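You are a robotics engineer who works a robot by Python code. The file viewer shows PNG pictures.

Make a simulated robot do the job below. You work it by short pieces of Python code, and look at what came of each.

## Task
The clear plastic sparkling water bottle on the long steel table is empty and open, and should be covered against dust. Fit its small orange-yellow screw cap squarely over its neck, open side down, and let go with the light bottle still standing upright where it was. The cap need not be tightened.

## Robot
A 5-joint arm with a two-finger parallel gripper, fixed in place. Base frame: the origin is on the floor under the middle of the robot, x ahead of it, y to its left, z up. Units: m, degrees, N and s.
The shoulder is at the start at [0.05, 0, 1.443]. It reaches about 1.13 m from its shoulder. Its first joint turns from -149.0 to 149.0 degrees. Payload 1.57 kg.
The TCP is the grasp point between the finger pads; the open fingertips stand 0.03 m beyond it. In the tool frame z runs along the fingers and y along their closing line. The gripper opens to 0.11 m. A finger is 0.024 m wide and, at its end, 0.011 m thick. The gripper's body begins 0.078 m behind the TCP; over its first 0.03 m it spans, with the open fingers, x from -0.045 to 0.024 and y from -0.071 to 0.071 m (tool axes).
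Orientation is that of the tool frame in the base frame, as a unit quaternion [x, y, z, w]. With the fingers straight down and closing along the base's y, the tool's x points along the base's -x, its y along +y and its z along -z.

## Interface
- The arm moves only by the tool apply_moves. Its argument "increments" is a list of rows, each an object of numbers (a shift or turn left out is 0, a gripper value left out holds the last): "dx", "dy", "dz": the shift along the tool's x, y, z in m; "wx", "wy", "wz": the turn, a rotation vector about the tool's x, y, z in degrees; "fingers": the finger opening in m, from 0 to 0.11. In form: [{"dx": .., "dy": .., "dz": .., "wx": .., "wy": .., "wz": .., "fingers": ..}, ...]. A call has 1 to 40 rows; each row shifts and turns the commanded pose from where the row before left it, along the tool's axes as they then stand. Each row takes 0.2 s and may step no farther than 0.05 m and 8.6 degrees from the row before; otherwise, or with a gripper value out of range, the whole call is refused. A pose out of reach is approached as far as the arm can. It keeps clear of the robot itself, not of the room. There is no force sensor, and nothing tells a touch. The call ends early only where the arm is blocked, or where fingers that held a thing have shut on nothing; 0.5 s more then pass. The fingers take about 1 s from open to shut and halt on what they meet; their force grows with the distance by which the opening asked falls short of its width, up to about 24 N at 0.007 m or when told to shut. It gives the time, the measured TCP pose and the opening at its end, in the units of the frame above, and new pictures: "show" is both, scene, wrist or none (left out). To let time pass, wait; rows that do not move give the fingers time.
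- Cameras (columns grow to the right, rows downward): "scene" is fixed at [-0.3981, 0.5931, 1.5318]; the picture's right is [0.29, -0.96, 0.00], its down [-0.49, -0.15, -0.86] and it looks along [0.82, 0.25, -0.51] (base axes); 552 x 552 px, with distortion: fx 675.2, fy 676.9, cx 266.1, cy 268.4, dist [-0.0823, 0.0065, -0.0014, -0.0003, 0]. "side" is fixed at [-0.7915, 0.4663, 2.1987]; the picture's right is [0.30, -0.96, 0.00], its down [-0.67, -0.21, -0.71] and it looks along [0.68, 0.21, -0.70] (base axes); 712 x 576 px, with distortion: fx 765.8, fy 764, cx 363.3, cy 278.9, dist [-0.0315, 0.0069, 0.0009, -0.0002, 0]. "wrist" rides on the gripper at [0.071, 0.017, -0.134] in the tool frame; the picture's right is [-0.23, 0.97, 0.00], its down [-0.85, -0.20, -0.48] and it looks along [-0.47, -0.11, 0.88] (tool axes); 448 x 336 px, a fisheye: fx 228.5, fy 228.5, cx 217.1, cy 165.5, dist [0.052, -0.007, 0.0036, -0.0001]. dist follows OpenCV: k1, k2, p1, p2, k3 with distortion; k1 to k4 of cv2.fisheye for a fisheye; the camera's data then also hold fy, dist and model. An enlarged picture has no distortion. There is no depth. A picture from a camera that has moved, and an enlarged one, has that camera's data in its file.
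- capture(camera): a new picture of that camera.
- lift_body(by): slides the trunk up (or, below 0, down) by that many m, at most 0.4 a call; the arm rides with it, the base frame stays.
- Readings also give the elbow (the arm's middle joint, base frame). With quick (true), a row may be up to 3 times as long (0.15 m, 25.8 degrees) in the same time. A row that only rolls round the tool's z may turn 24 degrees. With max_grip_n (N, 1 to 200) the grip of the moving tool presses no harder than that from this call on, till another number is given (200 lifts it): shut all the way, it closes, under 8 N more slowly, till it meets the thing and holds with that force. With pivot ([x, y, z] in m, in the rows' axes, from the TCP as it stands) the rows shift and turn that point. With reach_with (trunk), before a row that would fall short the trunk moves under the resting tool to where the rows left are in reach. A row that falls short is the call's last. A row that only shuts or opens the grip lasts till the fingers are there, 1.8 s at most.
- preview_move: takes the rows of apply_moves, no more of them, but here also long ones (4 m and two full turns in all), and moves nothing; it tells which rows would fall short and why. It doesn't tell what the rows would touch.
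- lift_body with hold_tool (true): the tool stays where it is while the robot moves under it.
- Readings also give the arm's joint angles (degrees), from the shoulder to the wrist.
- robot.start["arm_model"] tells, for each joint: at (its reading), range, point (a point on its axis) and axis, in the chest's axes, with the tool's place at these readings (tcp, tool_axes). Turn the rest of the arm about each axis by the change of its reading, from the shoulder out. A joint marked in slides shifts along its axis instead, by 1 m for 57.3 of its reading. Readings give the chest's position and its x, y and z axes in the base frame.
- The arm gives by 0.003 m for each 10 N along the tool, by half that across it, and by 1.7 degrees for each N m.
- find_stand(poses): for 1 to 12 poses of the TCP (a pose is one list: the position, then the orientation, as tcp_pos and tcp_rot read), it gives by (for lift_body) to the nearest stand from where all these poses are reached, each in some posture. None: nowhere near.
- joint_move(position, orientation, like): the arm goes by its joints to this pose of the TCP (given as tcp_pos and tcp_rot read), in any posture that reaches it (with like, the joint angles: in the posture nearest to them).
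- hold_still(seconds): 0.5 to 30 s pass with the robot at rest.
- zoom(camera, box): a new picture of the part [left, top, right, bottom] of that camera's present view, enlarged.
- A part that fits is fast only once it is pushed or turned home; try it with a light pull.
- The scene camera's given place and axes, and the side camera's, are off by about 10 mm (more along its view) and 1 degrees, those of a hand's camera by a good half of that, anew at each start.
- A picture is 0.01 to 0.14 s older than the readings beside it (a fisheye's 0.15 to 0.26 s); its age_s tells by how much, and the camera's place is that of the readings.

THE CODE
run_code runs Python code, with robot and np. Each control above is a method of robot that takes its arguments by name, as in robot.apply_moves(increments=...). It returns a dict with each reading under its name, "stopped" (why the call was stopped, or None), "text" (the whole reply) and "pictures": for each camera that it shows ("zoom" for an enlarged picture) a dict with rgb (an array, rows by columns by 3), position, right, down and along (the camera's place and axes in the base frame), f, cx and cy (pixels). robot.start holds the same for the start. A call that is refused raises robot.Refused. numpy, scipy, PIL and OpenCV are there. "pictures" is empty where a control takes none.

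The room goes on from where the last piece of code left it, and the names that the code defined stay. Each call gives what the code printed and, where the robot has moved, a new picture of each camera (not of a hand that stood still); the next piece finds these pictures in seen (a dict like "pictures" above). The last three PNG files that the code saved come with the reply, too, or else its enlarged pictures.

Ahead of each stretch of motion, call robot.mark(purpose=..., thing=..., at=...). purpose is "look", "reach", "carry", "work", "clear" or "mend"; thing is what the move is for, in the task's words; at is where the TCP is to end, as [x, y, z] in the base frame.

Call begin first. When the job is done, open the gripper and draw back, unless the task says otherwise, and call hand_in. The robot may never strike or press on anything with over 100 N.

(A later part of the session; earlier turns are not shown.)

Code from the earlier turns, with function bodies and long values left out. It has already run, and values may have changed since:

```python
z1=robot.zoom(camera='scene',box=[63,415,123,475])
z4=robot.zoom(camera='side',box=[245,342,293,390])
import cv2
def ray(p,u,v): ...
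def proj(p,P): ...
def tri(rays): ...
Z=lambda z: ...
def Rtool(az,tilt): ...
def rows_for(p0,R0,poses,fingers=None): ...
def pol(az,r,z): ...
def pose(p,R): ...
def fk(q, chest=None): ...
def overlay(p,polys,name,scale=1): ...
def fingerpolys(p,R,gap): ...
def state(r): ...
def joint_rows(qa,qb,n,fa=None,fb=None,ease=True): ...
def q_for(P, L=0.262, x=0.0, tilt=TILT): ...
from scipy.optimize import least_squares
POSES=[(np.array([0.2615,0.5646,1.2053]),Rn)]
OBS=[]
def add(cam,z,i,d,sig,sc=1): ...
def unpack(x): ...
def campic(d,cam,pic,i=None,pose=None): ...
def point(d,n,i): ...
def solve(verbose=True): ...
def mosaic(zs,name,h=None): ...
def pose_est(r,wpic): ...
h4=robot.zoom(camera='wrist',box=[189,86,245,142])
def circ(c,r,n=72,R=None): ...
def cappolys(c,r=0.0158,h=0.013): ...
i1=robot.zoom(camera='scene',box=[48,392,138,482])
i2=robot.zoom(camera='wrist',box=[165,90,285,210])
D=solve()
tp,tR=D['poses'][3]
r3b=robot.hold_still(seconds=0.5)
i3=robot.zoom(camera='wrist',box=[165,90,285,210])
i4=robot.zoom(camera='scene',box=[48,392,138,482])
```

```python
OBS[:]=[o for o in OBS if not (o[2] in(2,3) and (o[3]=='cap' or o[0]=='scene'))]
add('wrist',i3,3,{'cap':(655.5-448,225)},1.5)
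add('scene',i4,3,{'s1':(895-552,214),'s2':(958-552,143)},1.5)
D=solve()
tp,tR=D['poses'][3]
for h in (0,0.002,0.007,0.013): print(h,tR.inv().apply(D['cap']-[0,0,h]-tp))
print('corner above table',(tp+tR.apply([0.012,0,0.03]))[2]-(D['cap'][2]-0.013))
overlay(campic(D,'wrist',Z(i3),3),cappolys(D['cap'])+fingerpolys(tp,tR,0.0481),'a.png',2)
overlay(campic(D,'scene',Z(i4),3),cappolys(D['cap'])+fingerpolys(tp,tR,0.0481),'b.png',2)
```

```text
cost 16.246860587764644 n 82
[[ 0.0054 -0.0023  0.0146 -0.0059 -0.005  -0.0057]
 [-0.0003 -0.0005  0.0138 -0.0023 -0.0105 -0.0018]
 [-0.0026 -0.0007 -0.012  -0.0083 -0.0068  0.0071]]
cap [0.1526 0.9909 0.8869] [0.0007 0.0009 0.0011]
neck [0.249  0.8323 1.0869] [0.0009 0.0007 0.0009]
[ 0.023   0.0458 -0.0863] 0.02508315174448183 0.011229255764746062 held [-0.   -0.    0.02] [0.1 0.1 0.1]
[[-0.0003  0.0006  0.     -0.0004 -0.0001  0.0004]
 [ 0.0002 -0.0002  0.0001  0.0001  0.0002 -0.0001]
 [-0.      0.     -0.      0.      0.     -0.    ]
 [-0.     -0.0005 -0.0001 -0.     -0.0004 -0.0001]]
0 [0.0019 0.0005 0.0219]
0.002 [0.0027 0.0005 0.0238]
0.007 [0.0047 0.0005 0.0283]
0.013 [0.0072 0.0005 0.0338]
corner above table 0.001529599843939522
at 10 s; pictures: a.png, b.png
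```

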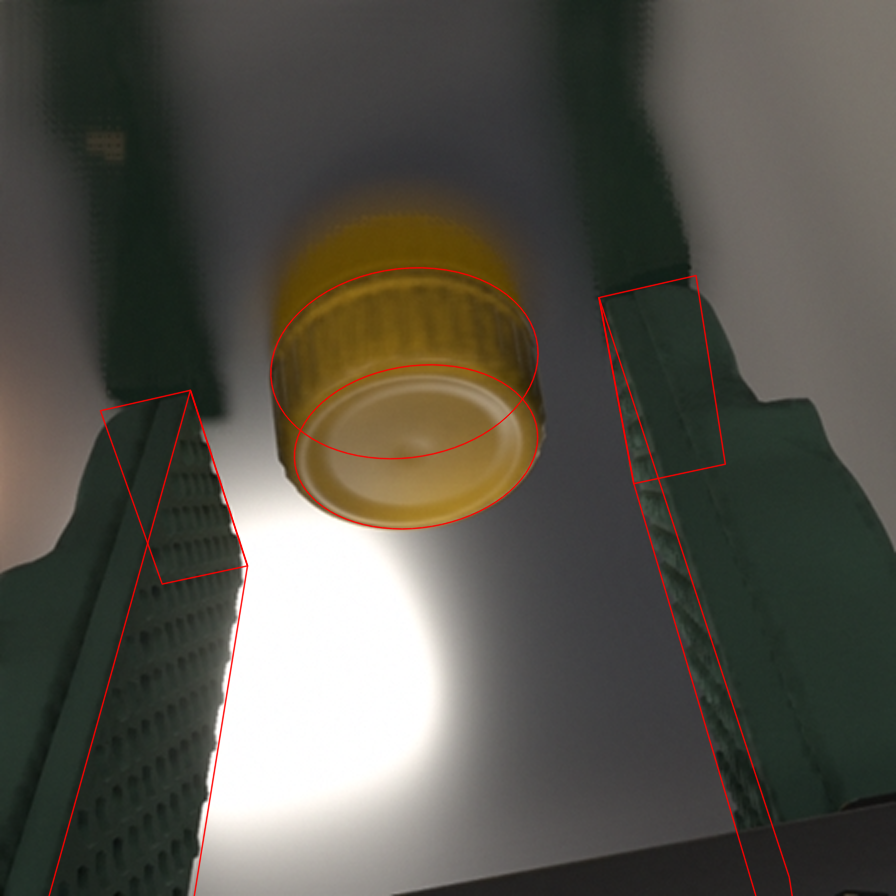

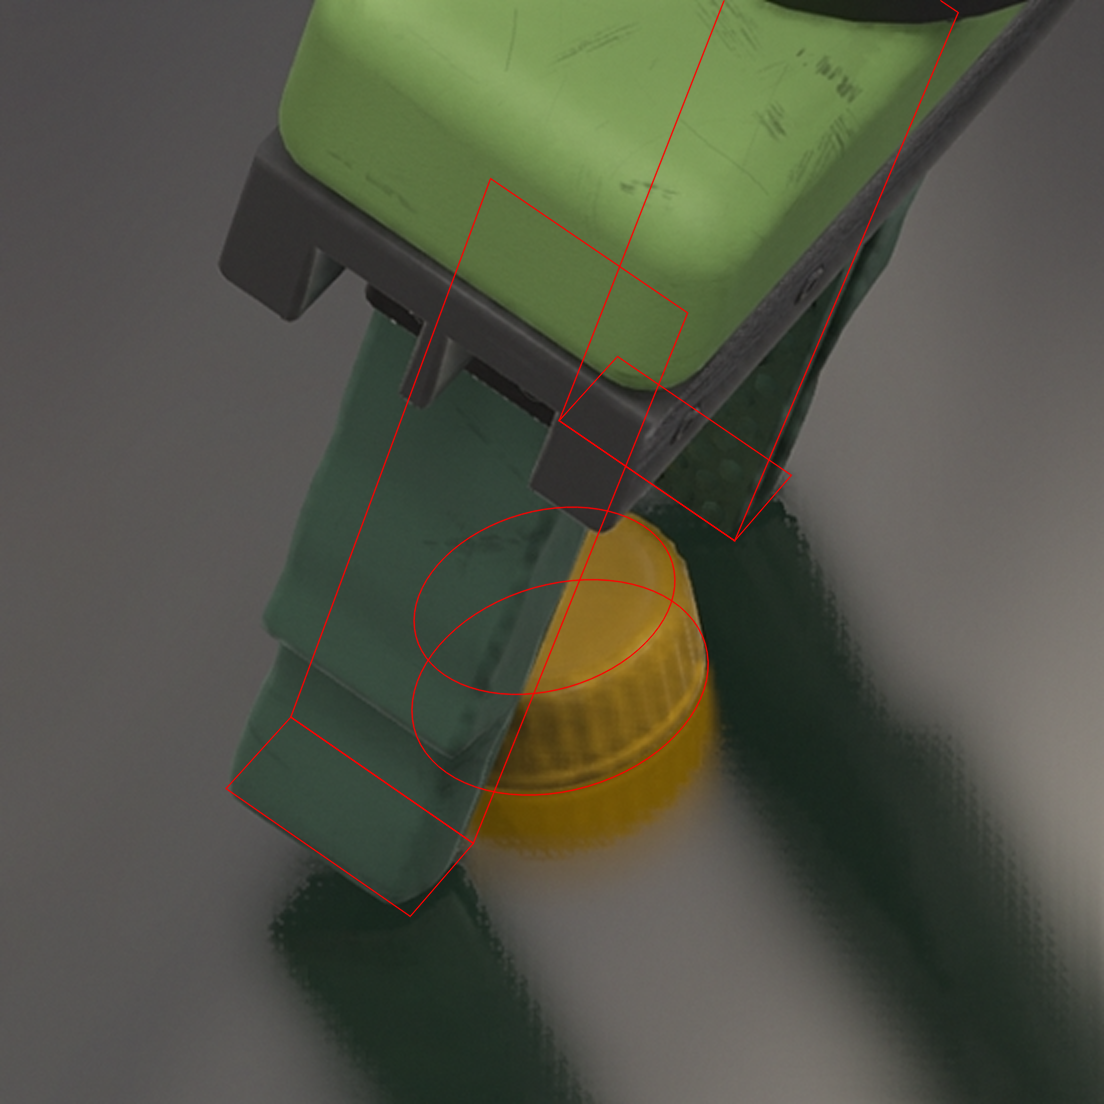

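```python
robot.mark(purpose='reach',thing='orange-yellow screw cap',at=[0.152,0.984,0.908])
r4=robot.apply_moves(increments=[{'fingers':0.0}],max_grip_n=7.5);print(r4['text'])
j1=robot.zoom(camera='wrist',box=[165,90,285,210])
j2=robot.zoom(camera='scene',box=[48,392,138,482])
overlay(campic(D,'wrist',Z(j1),3),cappolys(D['cap']),'a.png',2)
overlay(campic(D,'scene',Z(j2),3),cappolys(D['cap']),'b.png',1.5)
```

```text
time_s: 11.2
tcp_pos: [0.1503, 0.9832, 0.9078]
tcp_rot: [-0.654, 0.728, 0.137, 0.153]
finger_gap: 0.0309
joint angles: [-84.2, 0.0, 0.0, 21.4, -0.2, -66.2, 0.3]
elbow: [0.1315, 0.7883, 1.1223]
joints allow a turn about the tool's z of: [170.0, -170.0]
trunk travel left (down, up): [-0.62, 0.35]
chest position: [-0.0005, 0.0004, 1.1267]
chest axes: [[1.0, -0.0002, 0.0002], [0.0002, 1.0, -0.0001], [-0.0002, 0.0001, 1.0]]
at 11 s; pictures: scene, wrist, side, a.png, b.png
```

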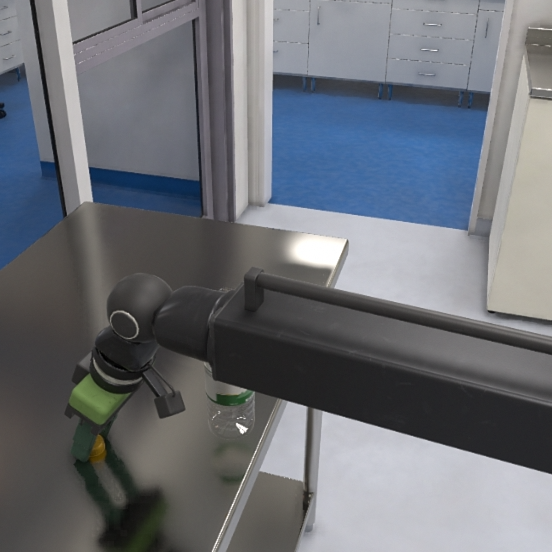

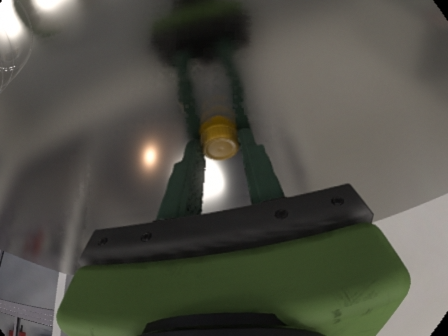

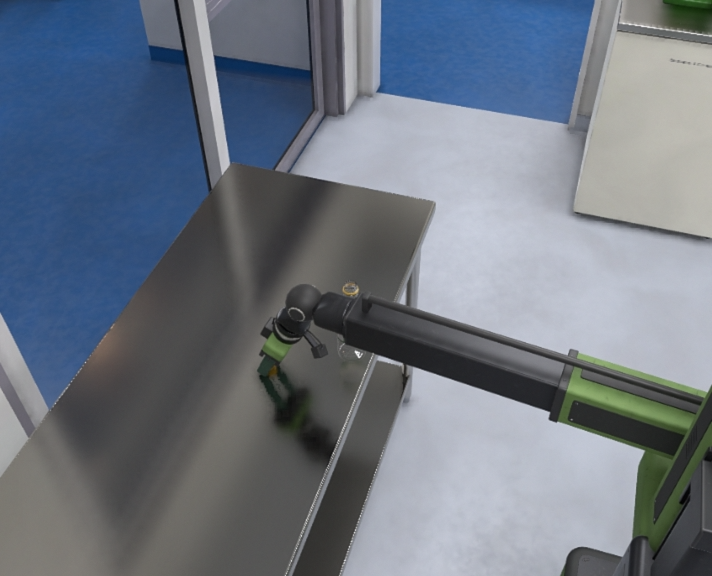

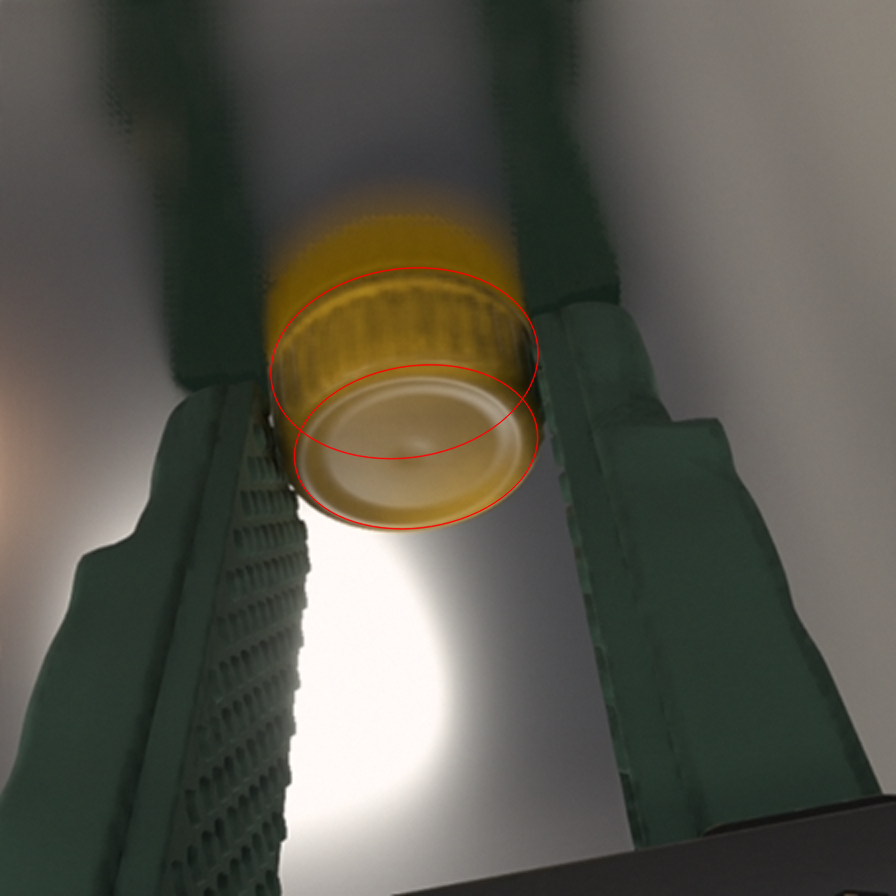

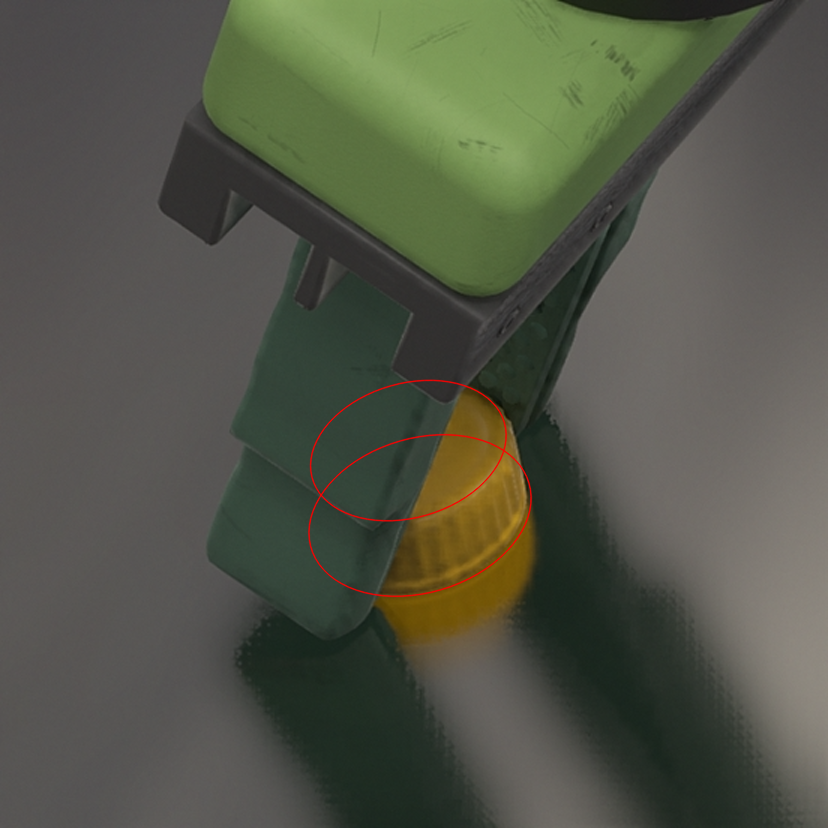

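```python
held=np.array([0.0019,0.0003,0.0219])
Nk=D['neck'].copy()
qN=q_for(Nk,L=0.238+held[2],x=held[0],tilt=23.85)
tgt=fk(qN)[0];tgt=[float(tgt[0]),float(tgt[1]),float(Nk[2]+0.003+0.021)]
print(qN,tgt)
robot.mark(purpose='carry',thing='orange-yellow screw cap',at=tgt)
r5=robot.lift_body(by=0.225);print(r5['text'])
assert abs(r5['finger_gap']-0.0309)<0.002 and r5['tcp_pos'][2]>1.130
pc,Rc=state(r5);ja=r5['joint angles']
qc=q_for(pc,L=0.238,x=0,tilt=90+ja[5]);print(qc)
rows=joint_rows(qc,qN,8)
pv=robot.preview_move(increments=rows)['text'];print(pv);assert pv.startswith('every')
r6=robot.apply_moves(increments=rows);print(r6['text'])
k1=robot.zoom(camera='scene',box=[183,235,273,325])
k2=robot.zoom(camera='side',box=[320,252,380,312])
k3=robot.zoom(camera='wrist',box=[180,85,260,165])
```

```text
[np.float64(-76.56844143974516), 0, 0, np.float64(13.305417015160721), 0, -66.15, 0] [0.24730994773839945, 0.8252640683290047, 1.1109178625682303]
time_s: 14.3
tcp_pos: [0.1511, 0.9842, 1.1317]
tcp_rot: [-0.654, 0.728, 0.137, 0.153]
finger_gap: 0.0307
joint angles: [-84.1, 0.0, 0.0, 21.4, -0.1, -66.2, 0.2]
elbow: [0.1304, 0.7904, 1.3513]
trunk travel left (down, up): [-0.845, 0.125]
chest position: [-0.0007, -0.0001, 1.3505]
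chest axes: [[1.0, -0.0002, 0.0002], [0.0002, 1.0, -0.0002], [-0.0002, 0.0002, 1.0]]
[np.float64(-84.14649761215351), 0, 0, np.float64(21.384595699335826), 0, -66.2, 0]
every row is in reach
time_s: 16.4
tcp_pos: [0.2484, 0.8244, 1.1326]
tcp_rot: [-0.604, 0.768, 0.131, 0.165]
finger_gap: 0.0307
joint angles: [-76.5, 0.0, 0.0, 13.1, 0.0, -65.7, 0.0]
elbow: [0.2, 0.6284, 1.349]
joints allow a turn about the tool's z of: [170.0, -170.0]
trunk travel left (down, up): [-0.845, 0.125]
chest position: [-0.0007, -0.0002, 1.3503]
chest axes: [[1.0, -0.0001, 0.0002], [0.0001, 1.0, -0.0001], [-0.0002, 0.0001, 1.0]]
at 16 s; pictures: scene, wrist, side, 140_zoom.png, 141_zoom.png, 142_zoom.png
```

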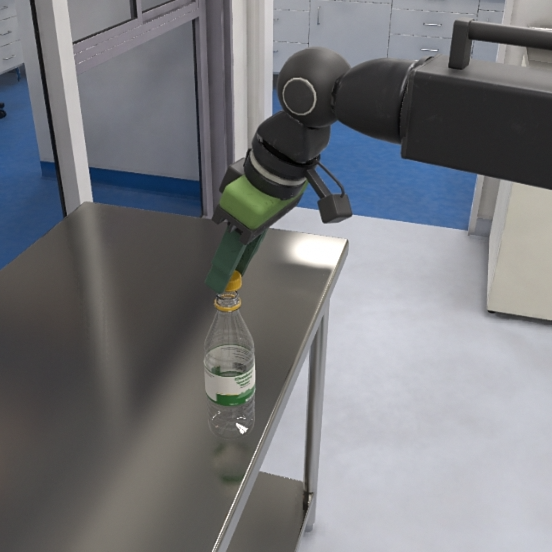

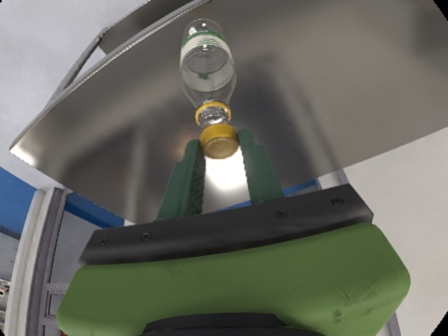

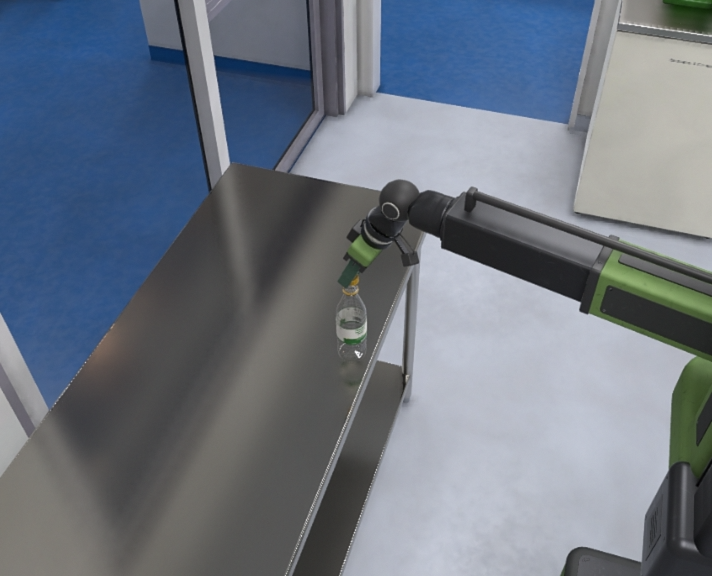

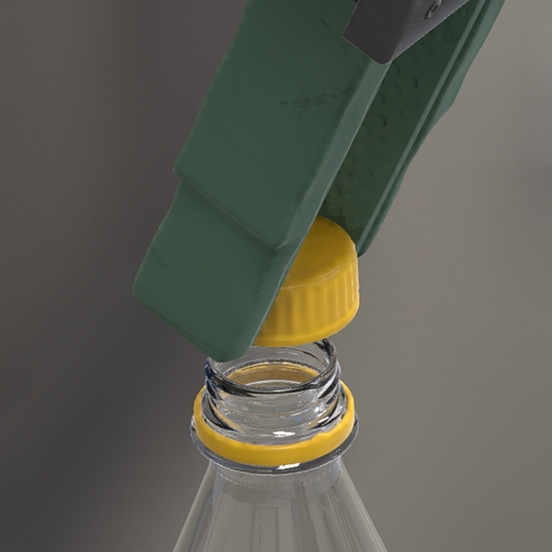

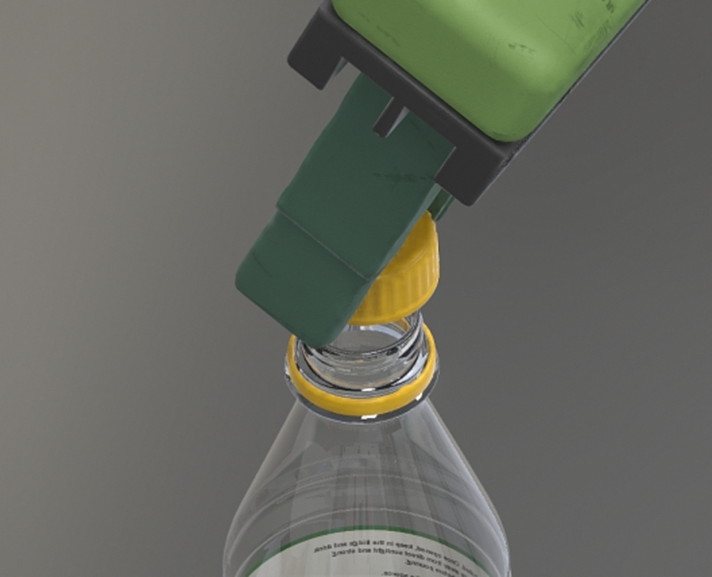

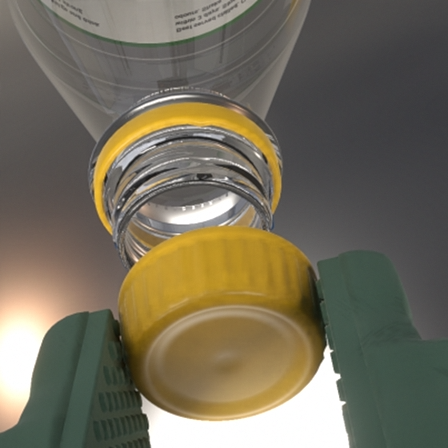

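```python
r6b=robot.hold_still(seconds=0.5);print(r6b['text'])
k1=robot.zoom(camera='scene',box=[198,260,258,320])
k2=robot.zoom(camera='side',box=[326,260,374,308])
k3=robot.zoom(camera='wrist',box=[182,94,252,164])
POSES.append(pose_est(r6b,Z(k3)))
tp,tR=POSES[4];Hc=tp+tR.apply(held);print(Hc,Hc-Nk)
def neckpolys(c): return [circ(c,0.0125),circ(np.array(c)-[0,0,0.0135],0.0158),circ(np.array(c)-[0,0,0.0165],0.0158)]
for cam,z,n in(('scene',k1,'a.png'),('side',k2,'b.png'),('wrist',k3,'c.png')):
    overlay(campic(D,cam,Z(z),pose=POSES[4]),cappolys(Hc)+neckpolys(Nk),n,2)
```

```text
time_s: 16.9
tcp_pos: [0.2487, 0.8245, 1.1324]
tcp_rot: [-0.605, 0.768, 0.129, 0.165]
finger_gap: 0.0307
joint angles: [-76.5, 0.0, 0.0, 13.2, -0.1, -65.8, 0.1]
elbow: [0.2022, 0.6301, 1.3495]
trunk travel left (down, up): [-0.845, 0.125]
chest position: [-0.0007, -0.0002, 1.3503]
chest axes: [[1.0, -0.0001, 0.0002], [0.0001, 1.0, -0.0001], [-0.0002, 0.0001, 1.0]]
tcp [0.2487 0.8245 1.1324] cam [0.2495 0.8252 1.1335] fk [0.2478 0.8242 1.1333] rot [-0.0968 -0.0136  0.1048] [-0.0213 -0.0149  0.0422]
[0.2505 0.832  1.1122] [ 0.0016 -0.0003  0.0253]
at 17 s; pictures: scene, wrist, side, a.png, b.png, c.png
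```

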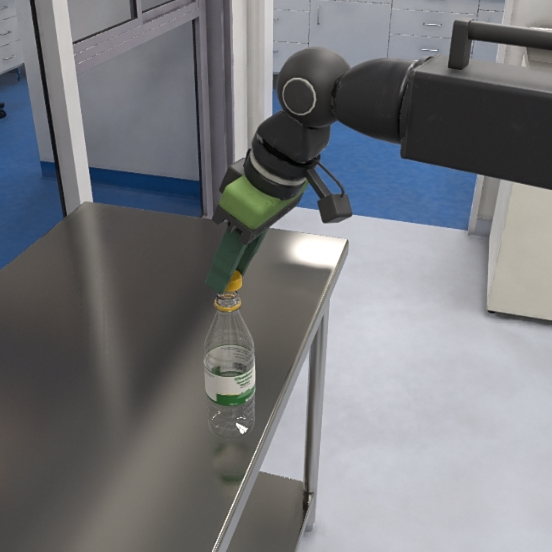

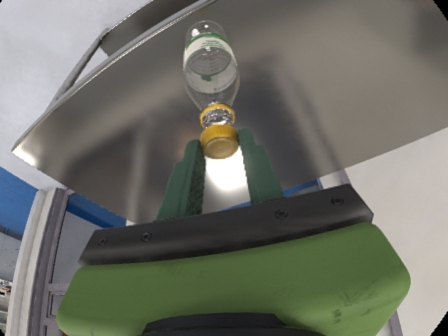

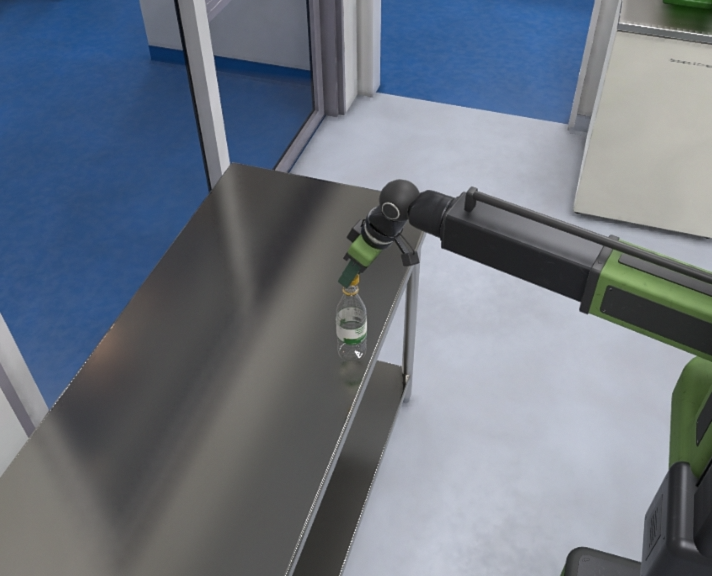

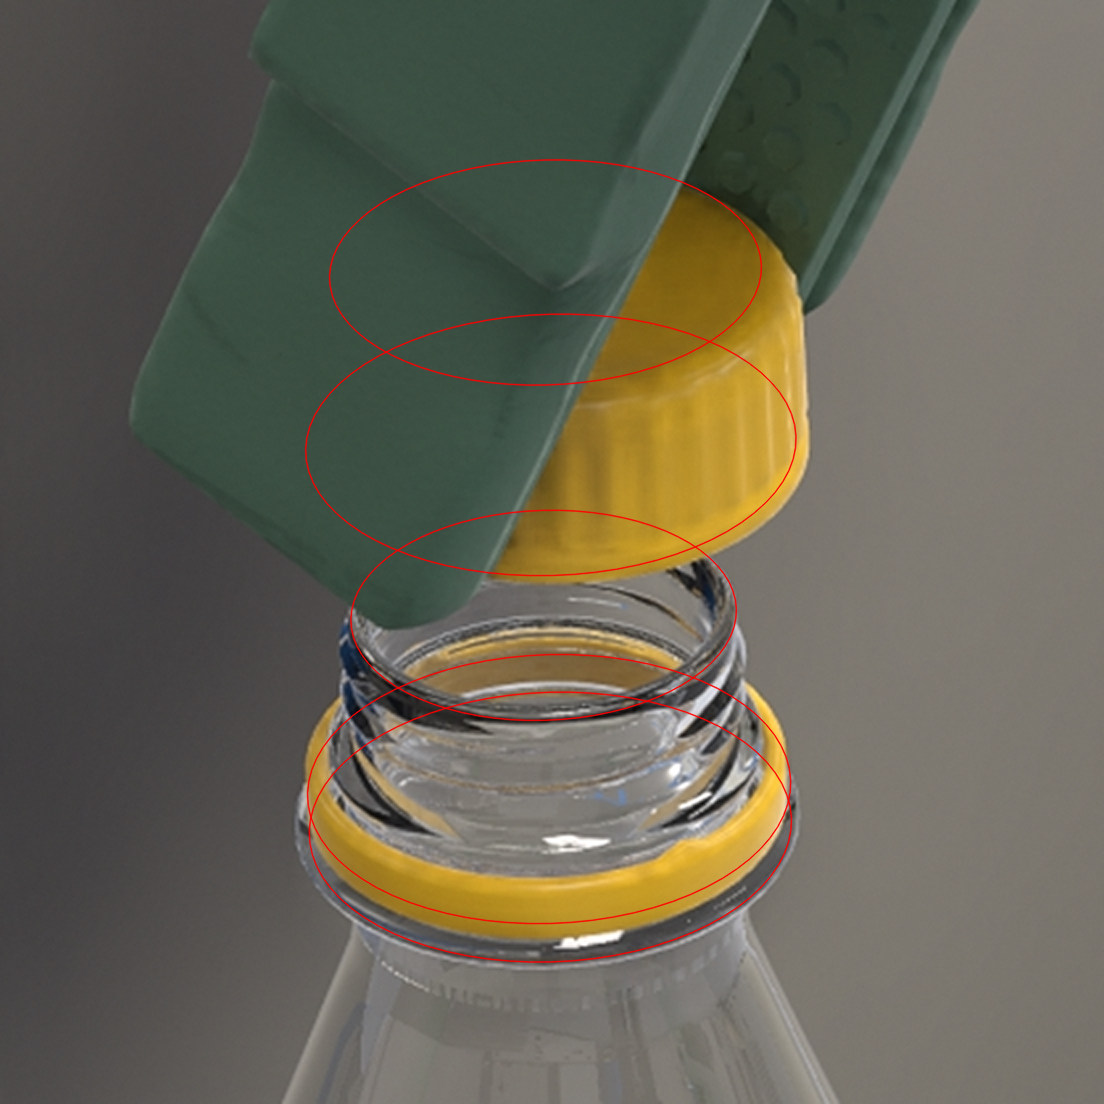

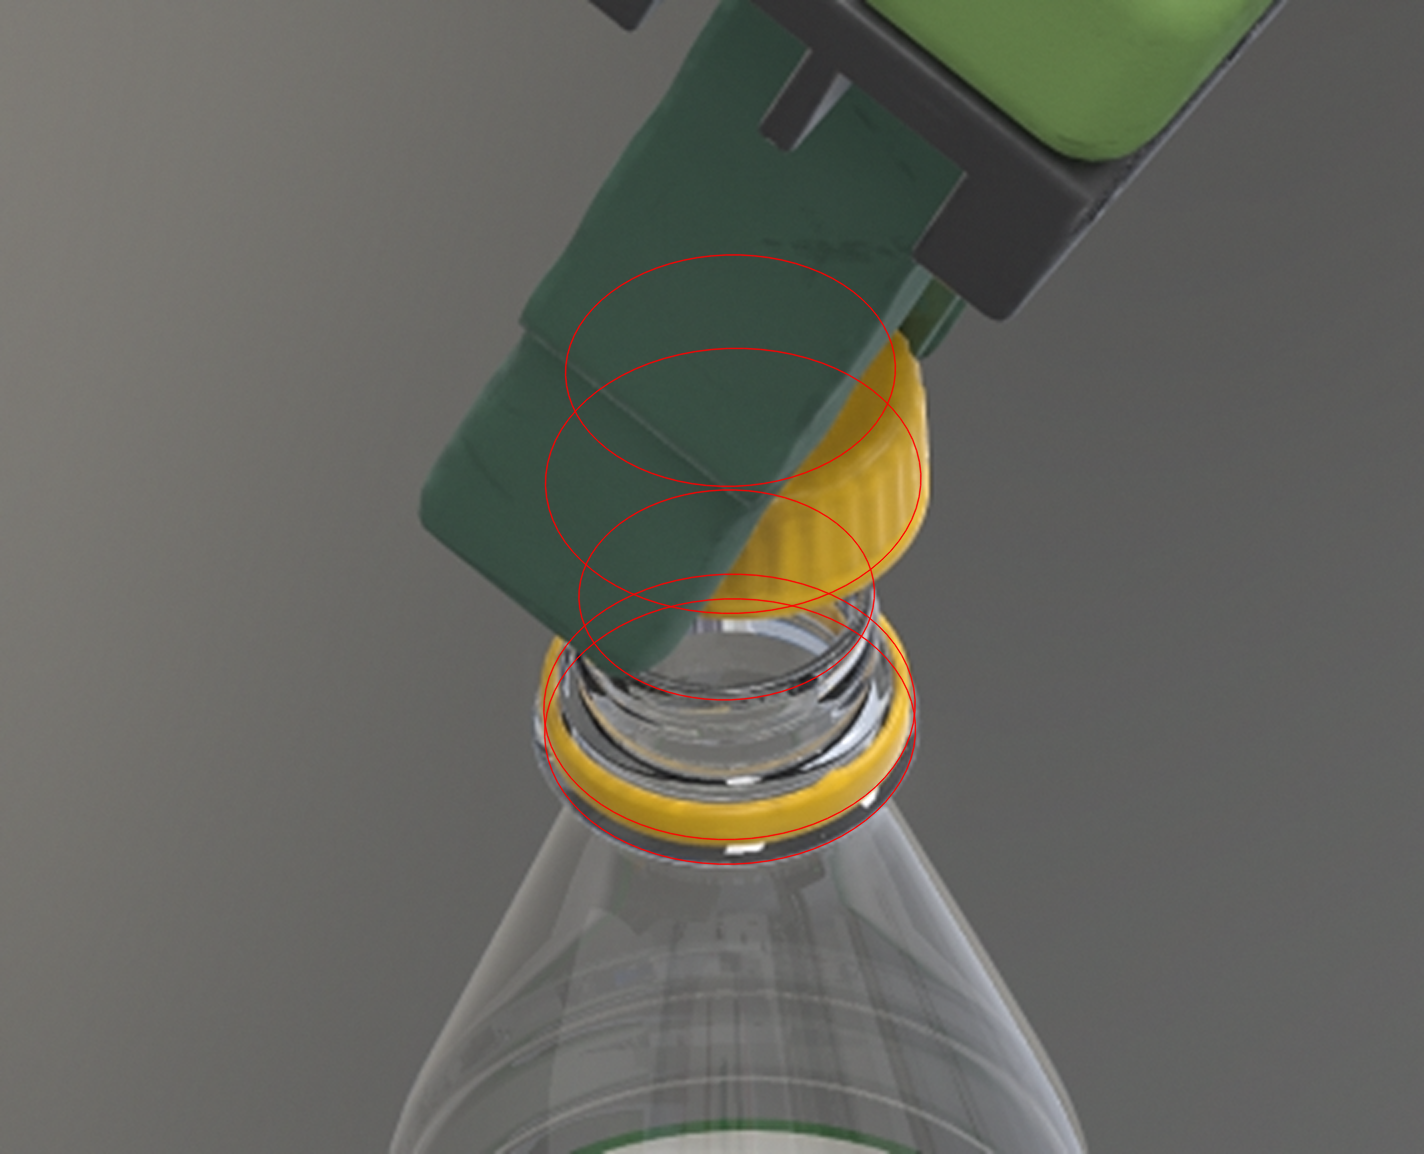

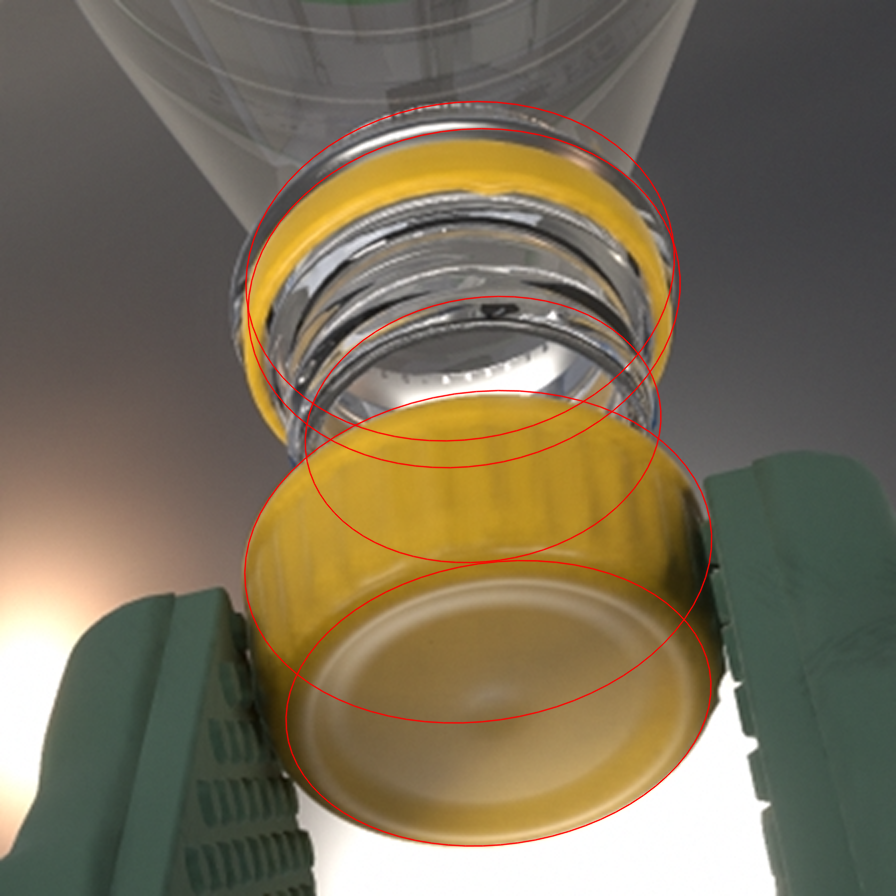

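```python
from scipy.ndimage import map_coordinates,gaussian_filter
def fit_arc(pic,c,r,a0,a1,free_r=False,win=0.0018):
    # angles measured from the direction facing the camera, + toward picture's right
    im=pic['rgb'].astype(float);Y=gaussian_filter(im[...,0]*.6+im[...,1]*.4-im[...,2],0.7)
    c=np.array(c,float);v=pic['position']-c;dist=np.linalg.norm(v);v/=dist
    e1=np.array([v[0],v[1],0]);e1/=np.linalg.norm(e1);e2=np.cross([0,0,1],e1)
    if e2@pic['right']<0:e2=-e2
    e3=np.cross(v,e2)
    t=np.radians(np.linspace(a0,a1,80));U=np.outer(np.cos(t),e1)+np.outer(np.sin(t),e2);T=np.outer(-np.sin(t),e1)+np.outer(np.cos(t),e2)
    ppm=np.linalg.norm(proj(pic,c+e2*.001)-proj(pic,c))*1000
    for it in range(4):
        uv=proj(pic,c+r*U);tt=proj(pic,c+r*U+T*1e-5)-uv;n=np.stack([tt[:,1],-tt[:,0]],1);n/=np.linalg.norm(n,axis=1)[:,None]
        n*=np.sign(((uv-proj(pic,c))*n).sum(1))[:,None]
        w=(win if it==0 else 0.0006)*ppm;ss=np.arange(-w,w,0.1)
        pts=uv[:,None]+ss[None,:,None]*n[:,None];pr=map_coordinates(Y,[pts[...,1],pts[...,0]],order=3,mode='nearest')
        g=np.gradient(pr,axis=1);k=g.argmin(1);E=pts[np.arange(len(t)),k]
        f=lambda x:((proj(pic,c+(x[0]*e2+x[1]*e3)/1e3+(r+(x[2]/1e3 if free_r else 0))*U)-E)*n).sum(1)
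        o=least_squares(f,np.zeros(3 if free_r else 2),loss='soft_l1',f_scale=0.5)
        c=c+(o.x[0]*e2+o.x[1]*e3)/1e3
        if free_r:r+=o.x[2]/1e3
    return c,r,np.median(np.abs(o.fun))/ppm*1e3,np.stack([e2,e3])
cb=D['cap']-[0,0,0.013]
for cam,z,i in(('scene',z1,0),('side',z4,0)):
    print('cap r',cam,fit_arc(campic(D,cam,Z(z),i),cb,0.0158,-88,88,True,0.0006)[1:3])
print('cap r wrist',fit_arc(campic(D,'wrist',Z(k3),pose=POSES[4]),Hc-[0,0,.013],0.0158,-80,70,True)[1:3])
ring=Nk-[0,0,0.0145]
for cam,z in(('scene',k1),('side',k2),('wrist',k3)):
    print('ring r',cam,fit_arc(campic(D,cam,Z(z),pose=POSES[4]),ring+([0,0,.002] if cam=='wrist' else 0),0.0157,-85,85,True)[:3])
def offset(zs,ps,rc=0.01575,rg=0.01575,save=False):
    Hb=ps[0]+ps[1].apply(held)-[0,0,.013];A=[];b=[]
    for (cam,arc),z,nm in zip((('scene',(-5,88)),('side',(0,88)),('wrist',(-75,65))),zs,'abc'):
        pic=campic(D,cam,Z(z),pose=ps)
        c1,_,e1_,B=fit_arc(pic,Hb,rc,*arc)
        c2,_,e2_,B2=fit_arc(pic,ring+([0,0,.0015] if cam=='wrist' else 0),rg,-80,80)
        print(cam,(c1-c2)*1e3,round(e1_,3),round(e2_,3),'ring',c2)
        A+=list(B);b+=list(B@(c1-c2))
        if save: overlay(pic,[circ(c1,rc),circ(c2,rg)],nm+'.png',1.5)
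    A=np.array(A);b=np.array(b);x=np.linalg.lstsq(A,b,rcond=None)[0]
    print('cap rim - ring foot (mm)',x*1e3,'res',(A@x-b)*1e3);return x
off=offset((k1,k2,k3),POSES[4],save=True)
```

```text
cap r scene (np.float64(0.01577003200271698), np.float64(0.08259871182508881))
cap r side (np.float64(0.01566573513938337), np.float64(0.07602565115923371))
cap r wrist (np.float64(0.01562924091032472), np.float64(0.019607975160615312))
ring r scene (array([0.2488, 0.8324, 1.0722]), np.float64(0.015618707358189092), np.float64(0.01118999836748734))
ring r side (array([0.2489, 0.8326, 1.0724]), np.float64(0.015574682231008271), np.float64(0.013191453061162725))
ring r wrist (array([0.2497, 0.8318, 1.0742]), np.float64(0.015392314225961696), np.float64(0.010116529539277315))
scene [ 1.6901 -1.2171 26.403 ] 0.007 0.027 ring [0.2488 0.8324 1.0723]
side [ 1.3675 -1.374  26.2056] 0.027 0.038 ring [0.249  0.8326 1.0725]
wrist [ 0.9606 -0.2142 25.1681] 0.033 0.062 ring [0.2498 0.8323 1.0742]
cap rim - ring foot (mm) [ 0.427  -1.7607 27.0983] res [ 0.0609 -0.1442  0.0534 -0.0843 -0.0303 -0.2526]
at 17 s; pictures: a.png, b.png, c.png
```

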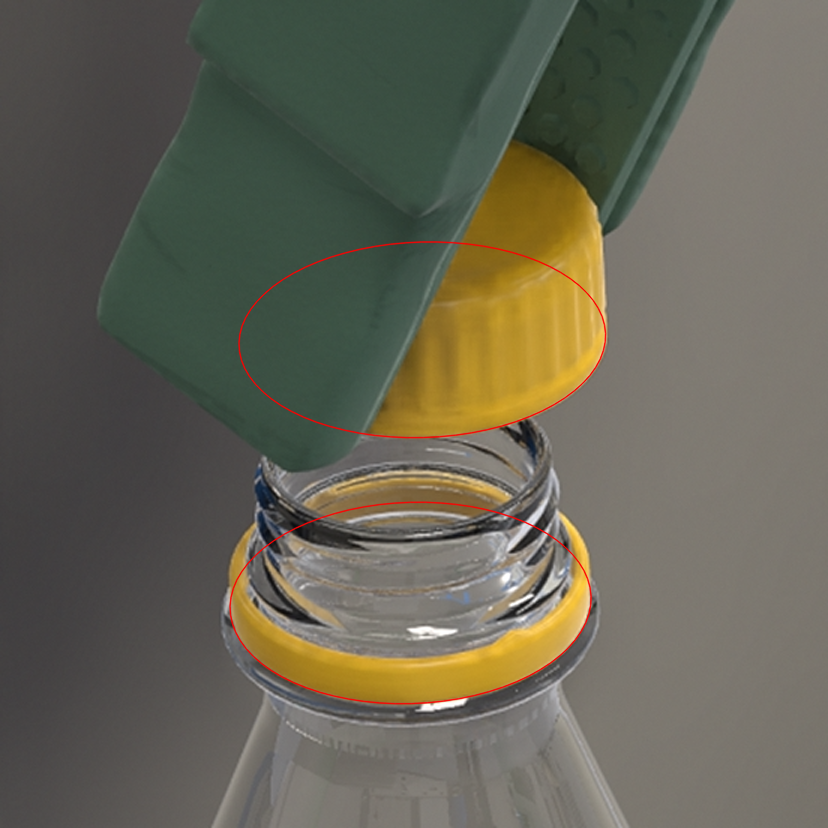

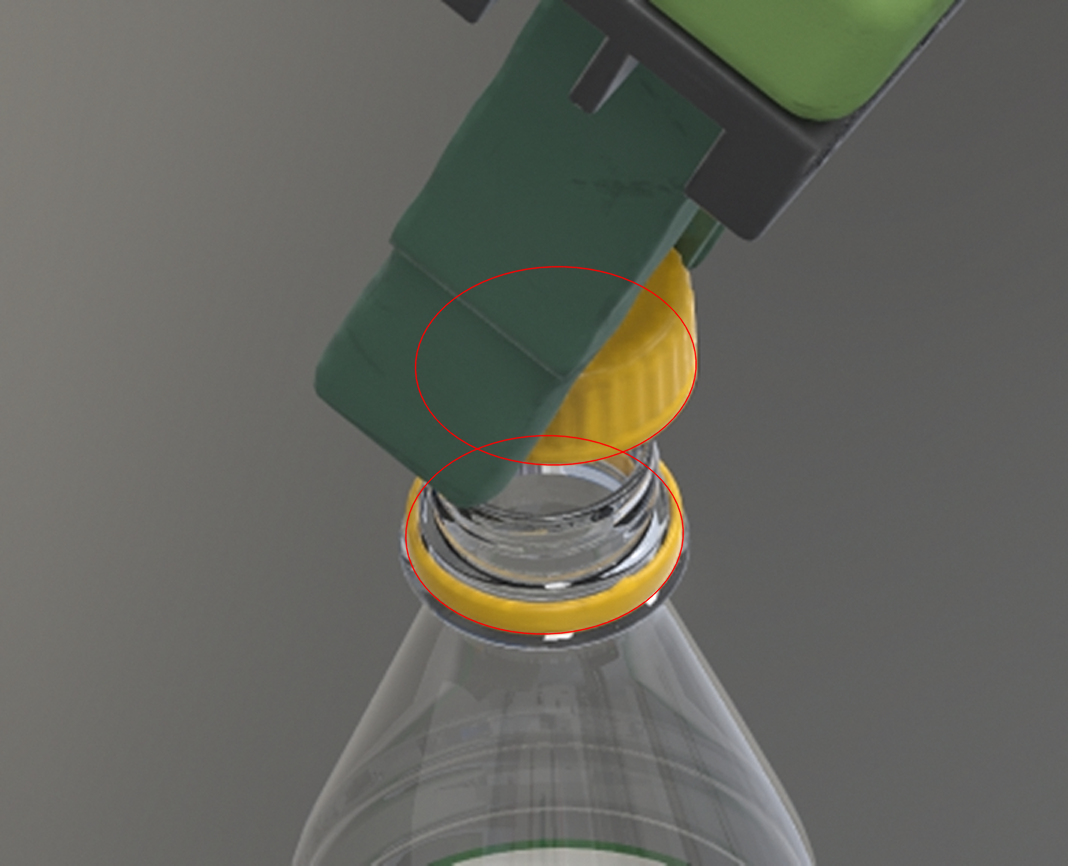

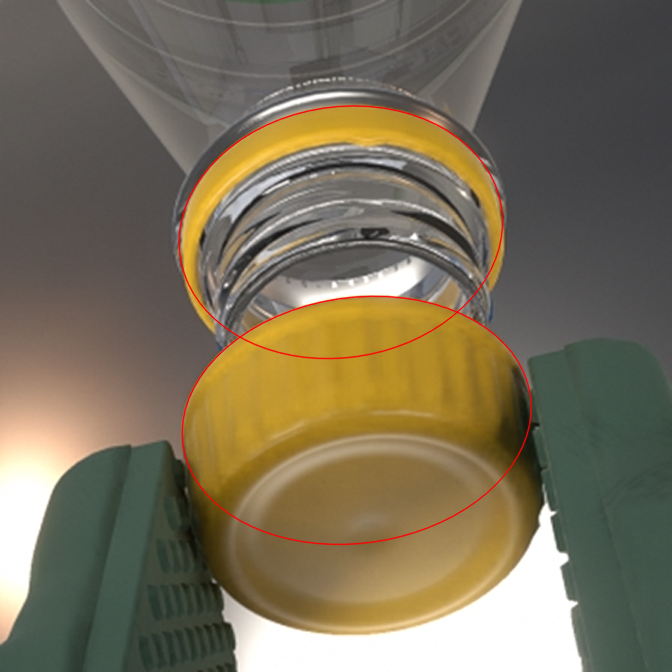

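```python
def offset(zs,ps,guess,rc=0.0157,rg=0.0156,save=False):
    x=np.array(guess,float);Hb=ps[0]+ps[1].apply(held)-[0,0,.013]
    for it in range(2):
        A=[];b=[]
        for (cam,arc),z,nm in zip((('scene',(-5,88)),('side',(0,88)),('wrist',(-75,65))),zs,'abc'):
            pic=campic(D,cam,Z(z),pose=ps)
            h0,g0=(Hb,Hb-x) if cam=='wrist' else (ring+x,ring)
            c1,_,e1_,B=fit_arc(pic,h0,rc,*arc)
            c2,_,e2_,B2=fit_arc(pic,g0,rg,-80,80)
            if it: print(cam,(c1-c2)*1e3,round(e1_,3),round(e2_,3),'ring',c2)
            A+=list(B);b+=list(B@(c1-c2))
            if save: overlay(pic,[circ(c1,rc),circ(c2,rg)],nm+'.png',1.2)
        A=np.array(A);b=np.array(b);x=np.linalg.lstsq(A,b,rcond=None)[0]
    print('cap rim - ring foot (mm)',x*1e3,'res',(A@x-b)*1e3);return x
off=offset((k1,k2,k3),POSES[4],off)
def look():
    r=robot.hold_still(seconds=0.5);print(r['tcp_pos'],r['joint angles'],r['finger_gap'])
    zs=(robot.zoom(camera='scene',box=[198,260,258,320]),robot.zoom(camera='side',box=[326,260,374,308]),robot.zoom(camera='wrist',box=[182,94,252,164]))
    return r,zs,pose_est(r,Z(zs[2]))
assert np.linalg.norm(off[:2])<0.003
pc,Rc=state(r6b)
rows=rows_for(pc,Rc,[(pc-[off[0],off[1],0],Rc)]);print(rows)
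robot.mark(purpose='carry',thing='orange-yellow screw cap',at=[0.248,0.826,1.110])
r7=robot.apply_moves(increments=rows);print(r7['text'])
r7b,zs7,ps7=look()
off7=offset(zs7,ps7,[0,0,off[2]],save=True)
```

```text
scene [ 0.4207 -1.7194 27.3912] 0.008 0.011 ring [0.2488 0.8324 1.0722]
side [ 0.4182 -1.7432 27.3928] 0.021 0.014 ring [0.2489 0.8326 1.0724]
wrist [ 0.4325 -1.7063 27.4442] 0.021 0.01 ring [0.2503 0.8337 1.0719]
cap rim - ring foot (mm) [ 0.4188 -1.7234 27.4123] res [ 0.0031  0.0161 -0.0185  0.0188  0.007   0.0375]
[{'dx': -0.0014392705694447048, 'dy': 0.0008111498438379276, 'dz': 0.0006449713258250098, 'wx': 0.0, 'wy': 0.0, 'wz': 0.0}]
time_s: 17.5
tcp_pos: [0.2474, 0.8255, 1.1328]
tcp_rot: [-0.605, 0.768, 0.129, 0.166]
finger_gap: 0.0307
joint angles: [-76.6, 0.0, 0.0, 13.3, -0.1, -65.8, 0.2]
elbow: [0.2013, 0.6309, 1.3505]
joints allow a turn about the tool's z of: [170.0, -170.0]
trunk travel left (down, up): [-0.845, 0.125]
chest position: [-0.0007, -0.0002, 1.3503]
chest axes: [[1.0, -0.0001, 0.0002], [0.0001, 1.0, -0.0001], [-0.0002, 0.0001, 1.0]]
[0.2473, 0.8255, 1.1328] [-76.6, 0.0, 0.0, 13.3, -0.1, -65.8, 0.2] 0.0307
tcp [0.2473 0.8255 1.1328] cam [0.249  0.8255 1.134 ] fk [0.2468 0.8263 1.1333] rot [-0.0687  0.1082  0.1601] [-0.1316  0.073   0.0658]
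scene [-0.5215  0.258  27.4286] 0.009 0.01 ring [0.2488 0.8324 1.0722]
side [-0.5191  0.2469 27.4397] 0.028 0.012 ring [0.2489 0.8326 1.0724]
wrist [-0.5221  0.2481 27.4553] 0.02 0.014 ring [0.2504 0.8324 1.0723]
cap rim - ring foot (mm) [-0.5196  0.2549 27.4368] res [ 0.0035  0.0073 -0.0077 -0.0004  0.0001  0.0082]
at 18 s; pictures: scene, wrist, side, a.png, b.png, c.png
```

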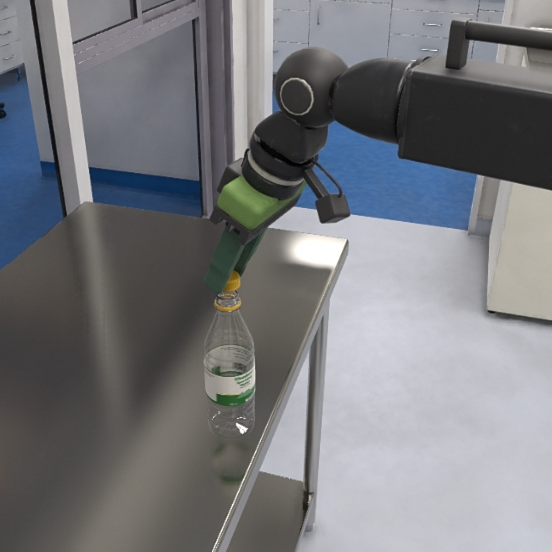

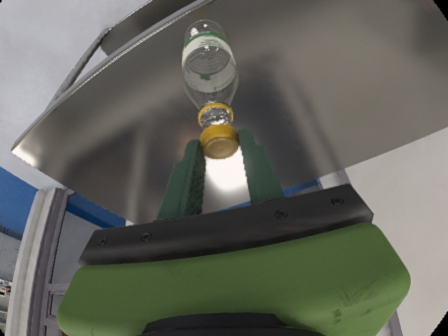

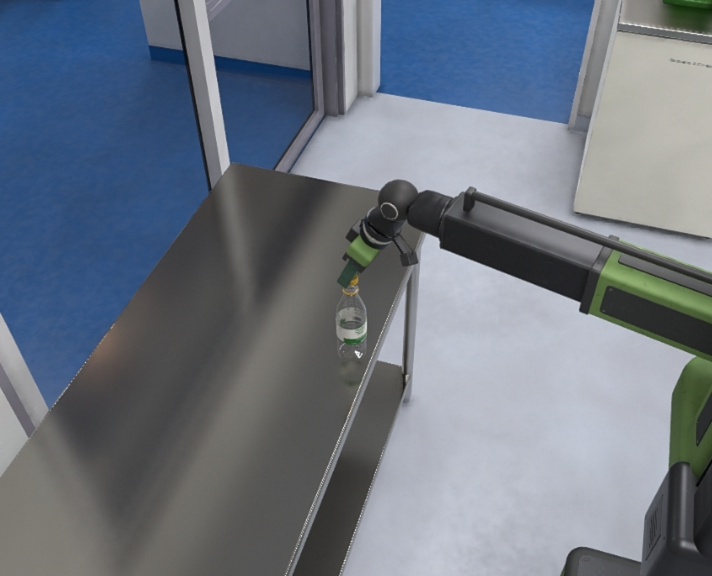

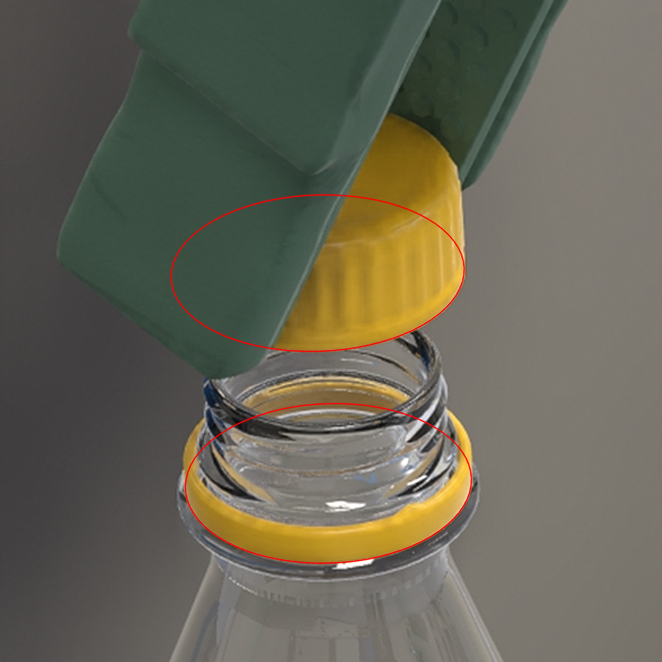

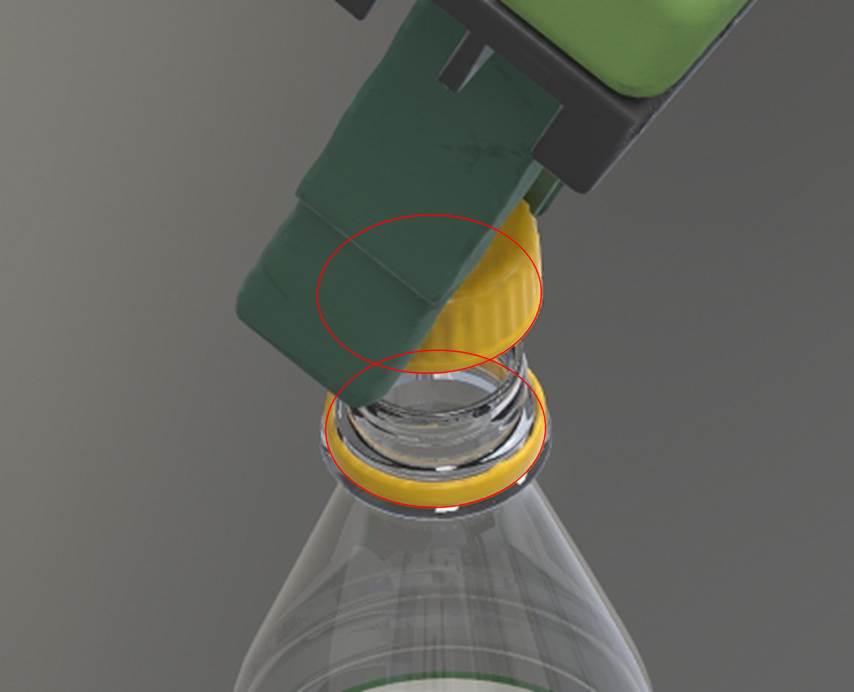

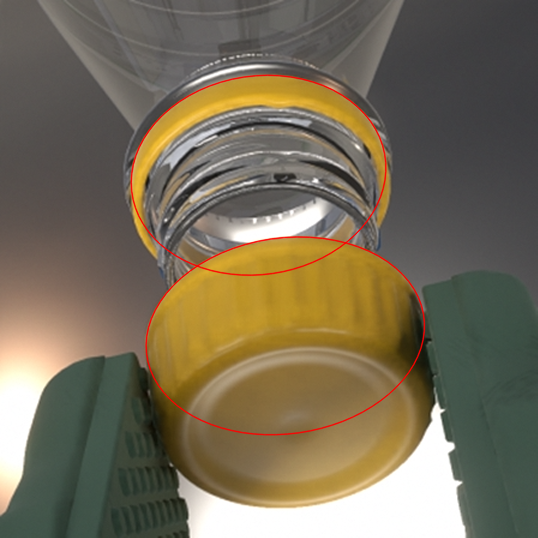

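```python
robot.mark(purpose='carry',thing='orange-yellow screw cap',at=[0.2475,0.8255,1.110])
r8=robot.lift_body(by=-0.017);print(r8['text'])
r8b,zs8,ps8=look()
off8=offset(zs8,ps8,off7-[0,0,0.017],save=True)
```

```text
time_s: 18.9
tcp_pos: [0.2472, 0.8261, 1.1159]
tcp_rot: [-0.604, 0.769, 0.129, 0.165]
finger_gap: 0.0307
joint angles: [-76.6, 0.0, 0.0, 13.2, -0.1, -65.7, 0.2]
elbow: [0.2011, 0.6316, 1.334]
trunk travel left (down, up): [-0.828, 0.142]
chest position: [-0.0006, -0.0007, 1.3326]
chest axes: [[1.0, -0.0001, 0.0002], [0.0001, 1.0, -0.0001], [-0.0002, 0.0001, 1.0]]
[0.2471, 0.8262, 1.1159] [-76.6, 0.0, 0.0, 13.2, -0.1, -65.7, 0.2] 0.0307
tcp [0.2471 0.8262 1.1159] cam [0.2484 0.8267 1.1167] fk [0.2466 0.8245 1.1159] rot [-0.1354 -0.1437 -0.0612] [-0.0965 -0.119  -0.1063]
scene [-0.4114  0.0901 10.0158] 0.013 0.01 ring [0.2485 0.8327 1.0721]
side [-0.4421  0.1289 10.0036] 0.034 0.028 ring [0.2486 0.8329 1.0723]
wrist [-0.4307  0.0901  9.9998] 0.02 0.012 ring [0.2498 0.8335 1.0727]
cap rim - ring foot (mm) [-0.4252  0.1062 10.002 ] res [-0.0199 -0.0155  0.0271  0.0048  0.0004 -0.0134]
at 19 s; pictures: scene, wrist, side, a.png, b.png, c.png
```

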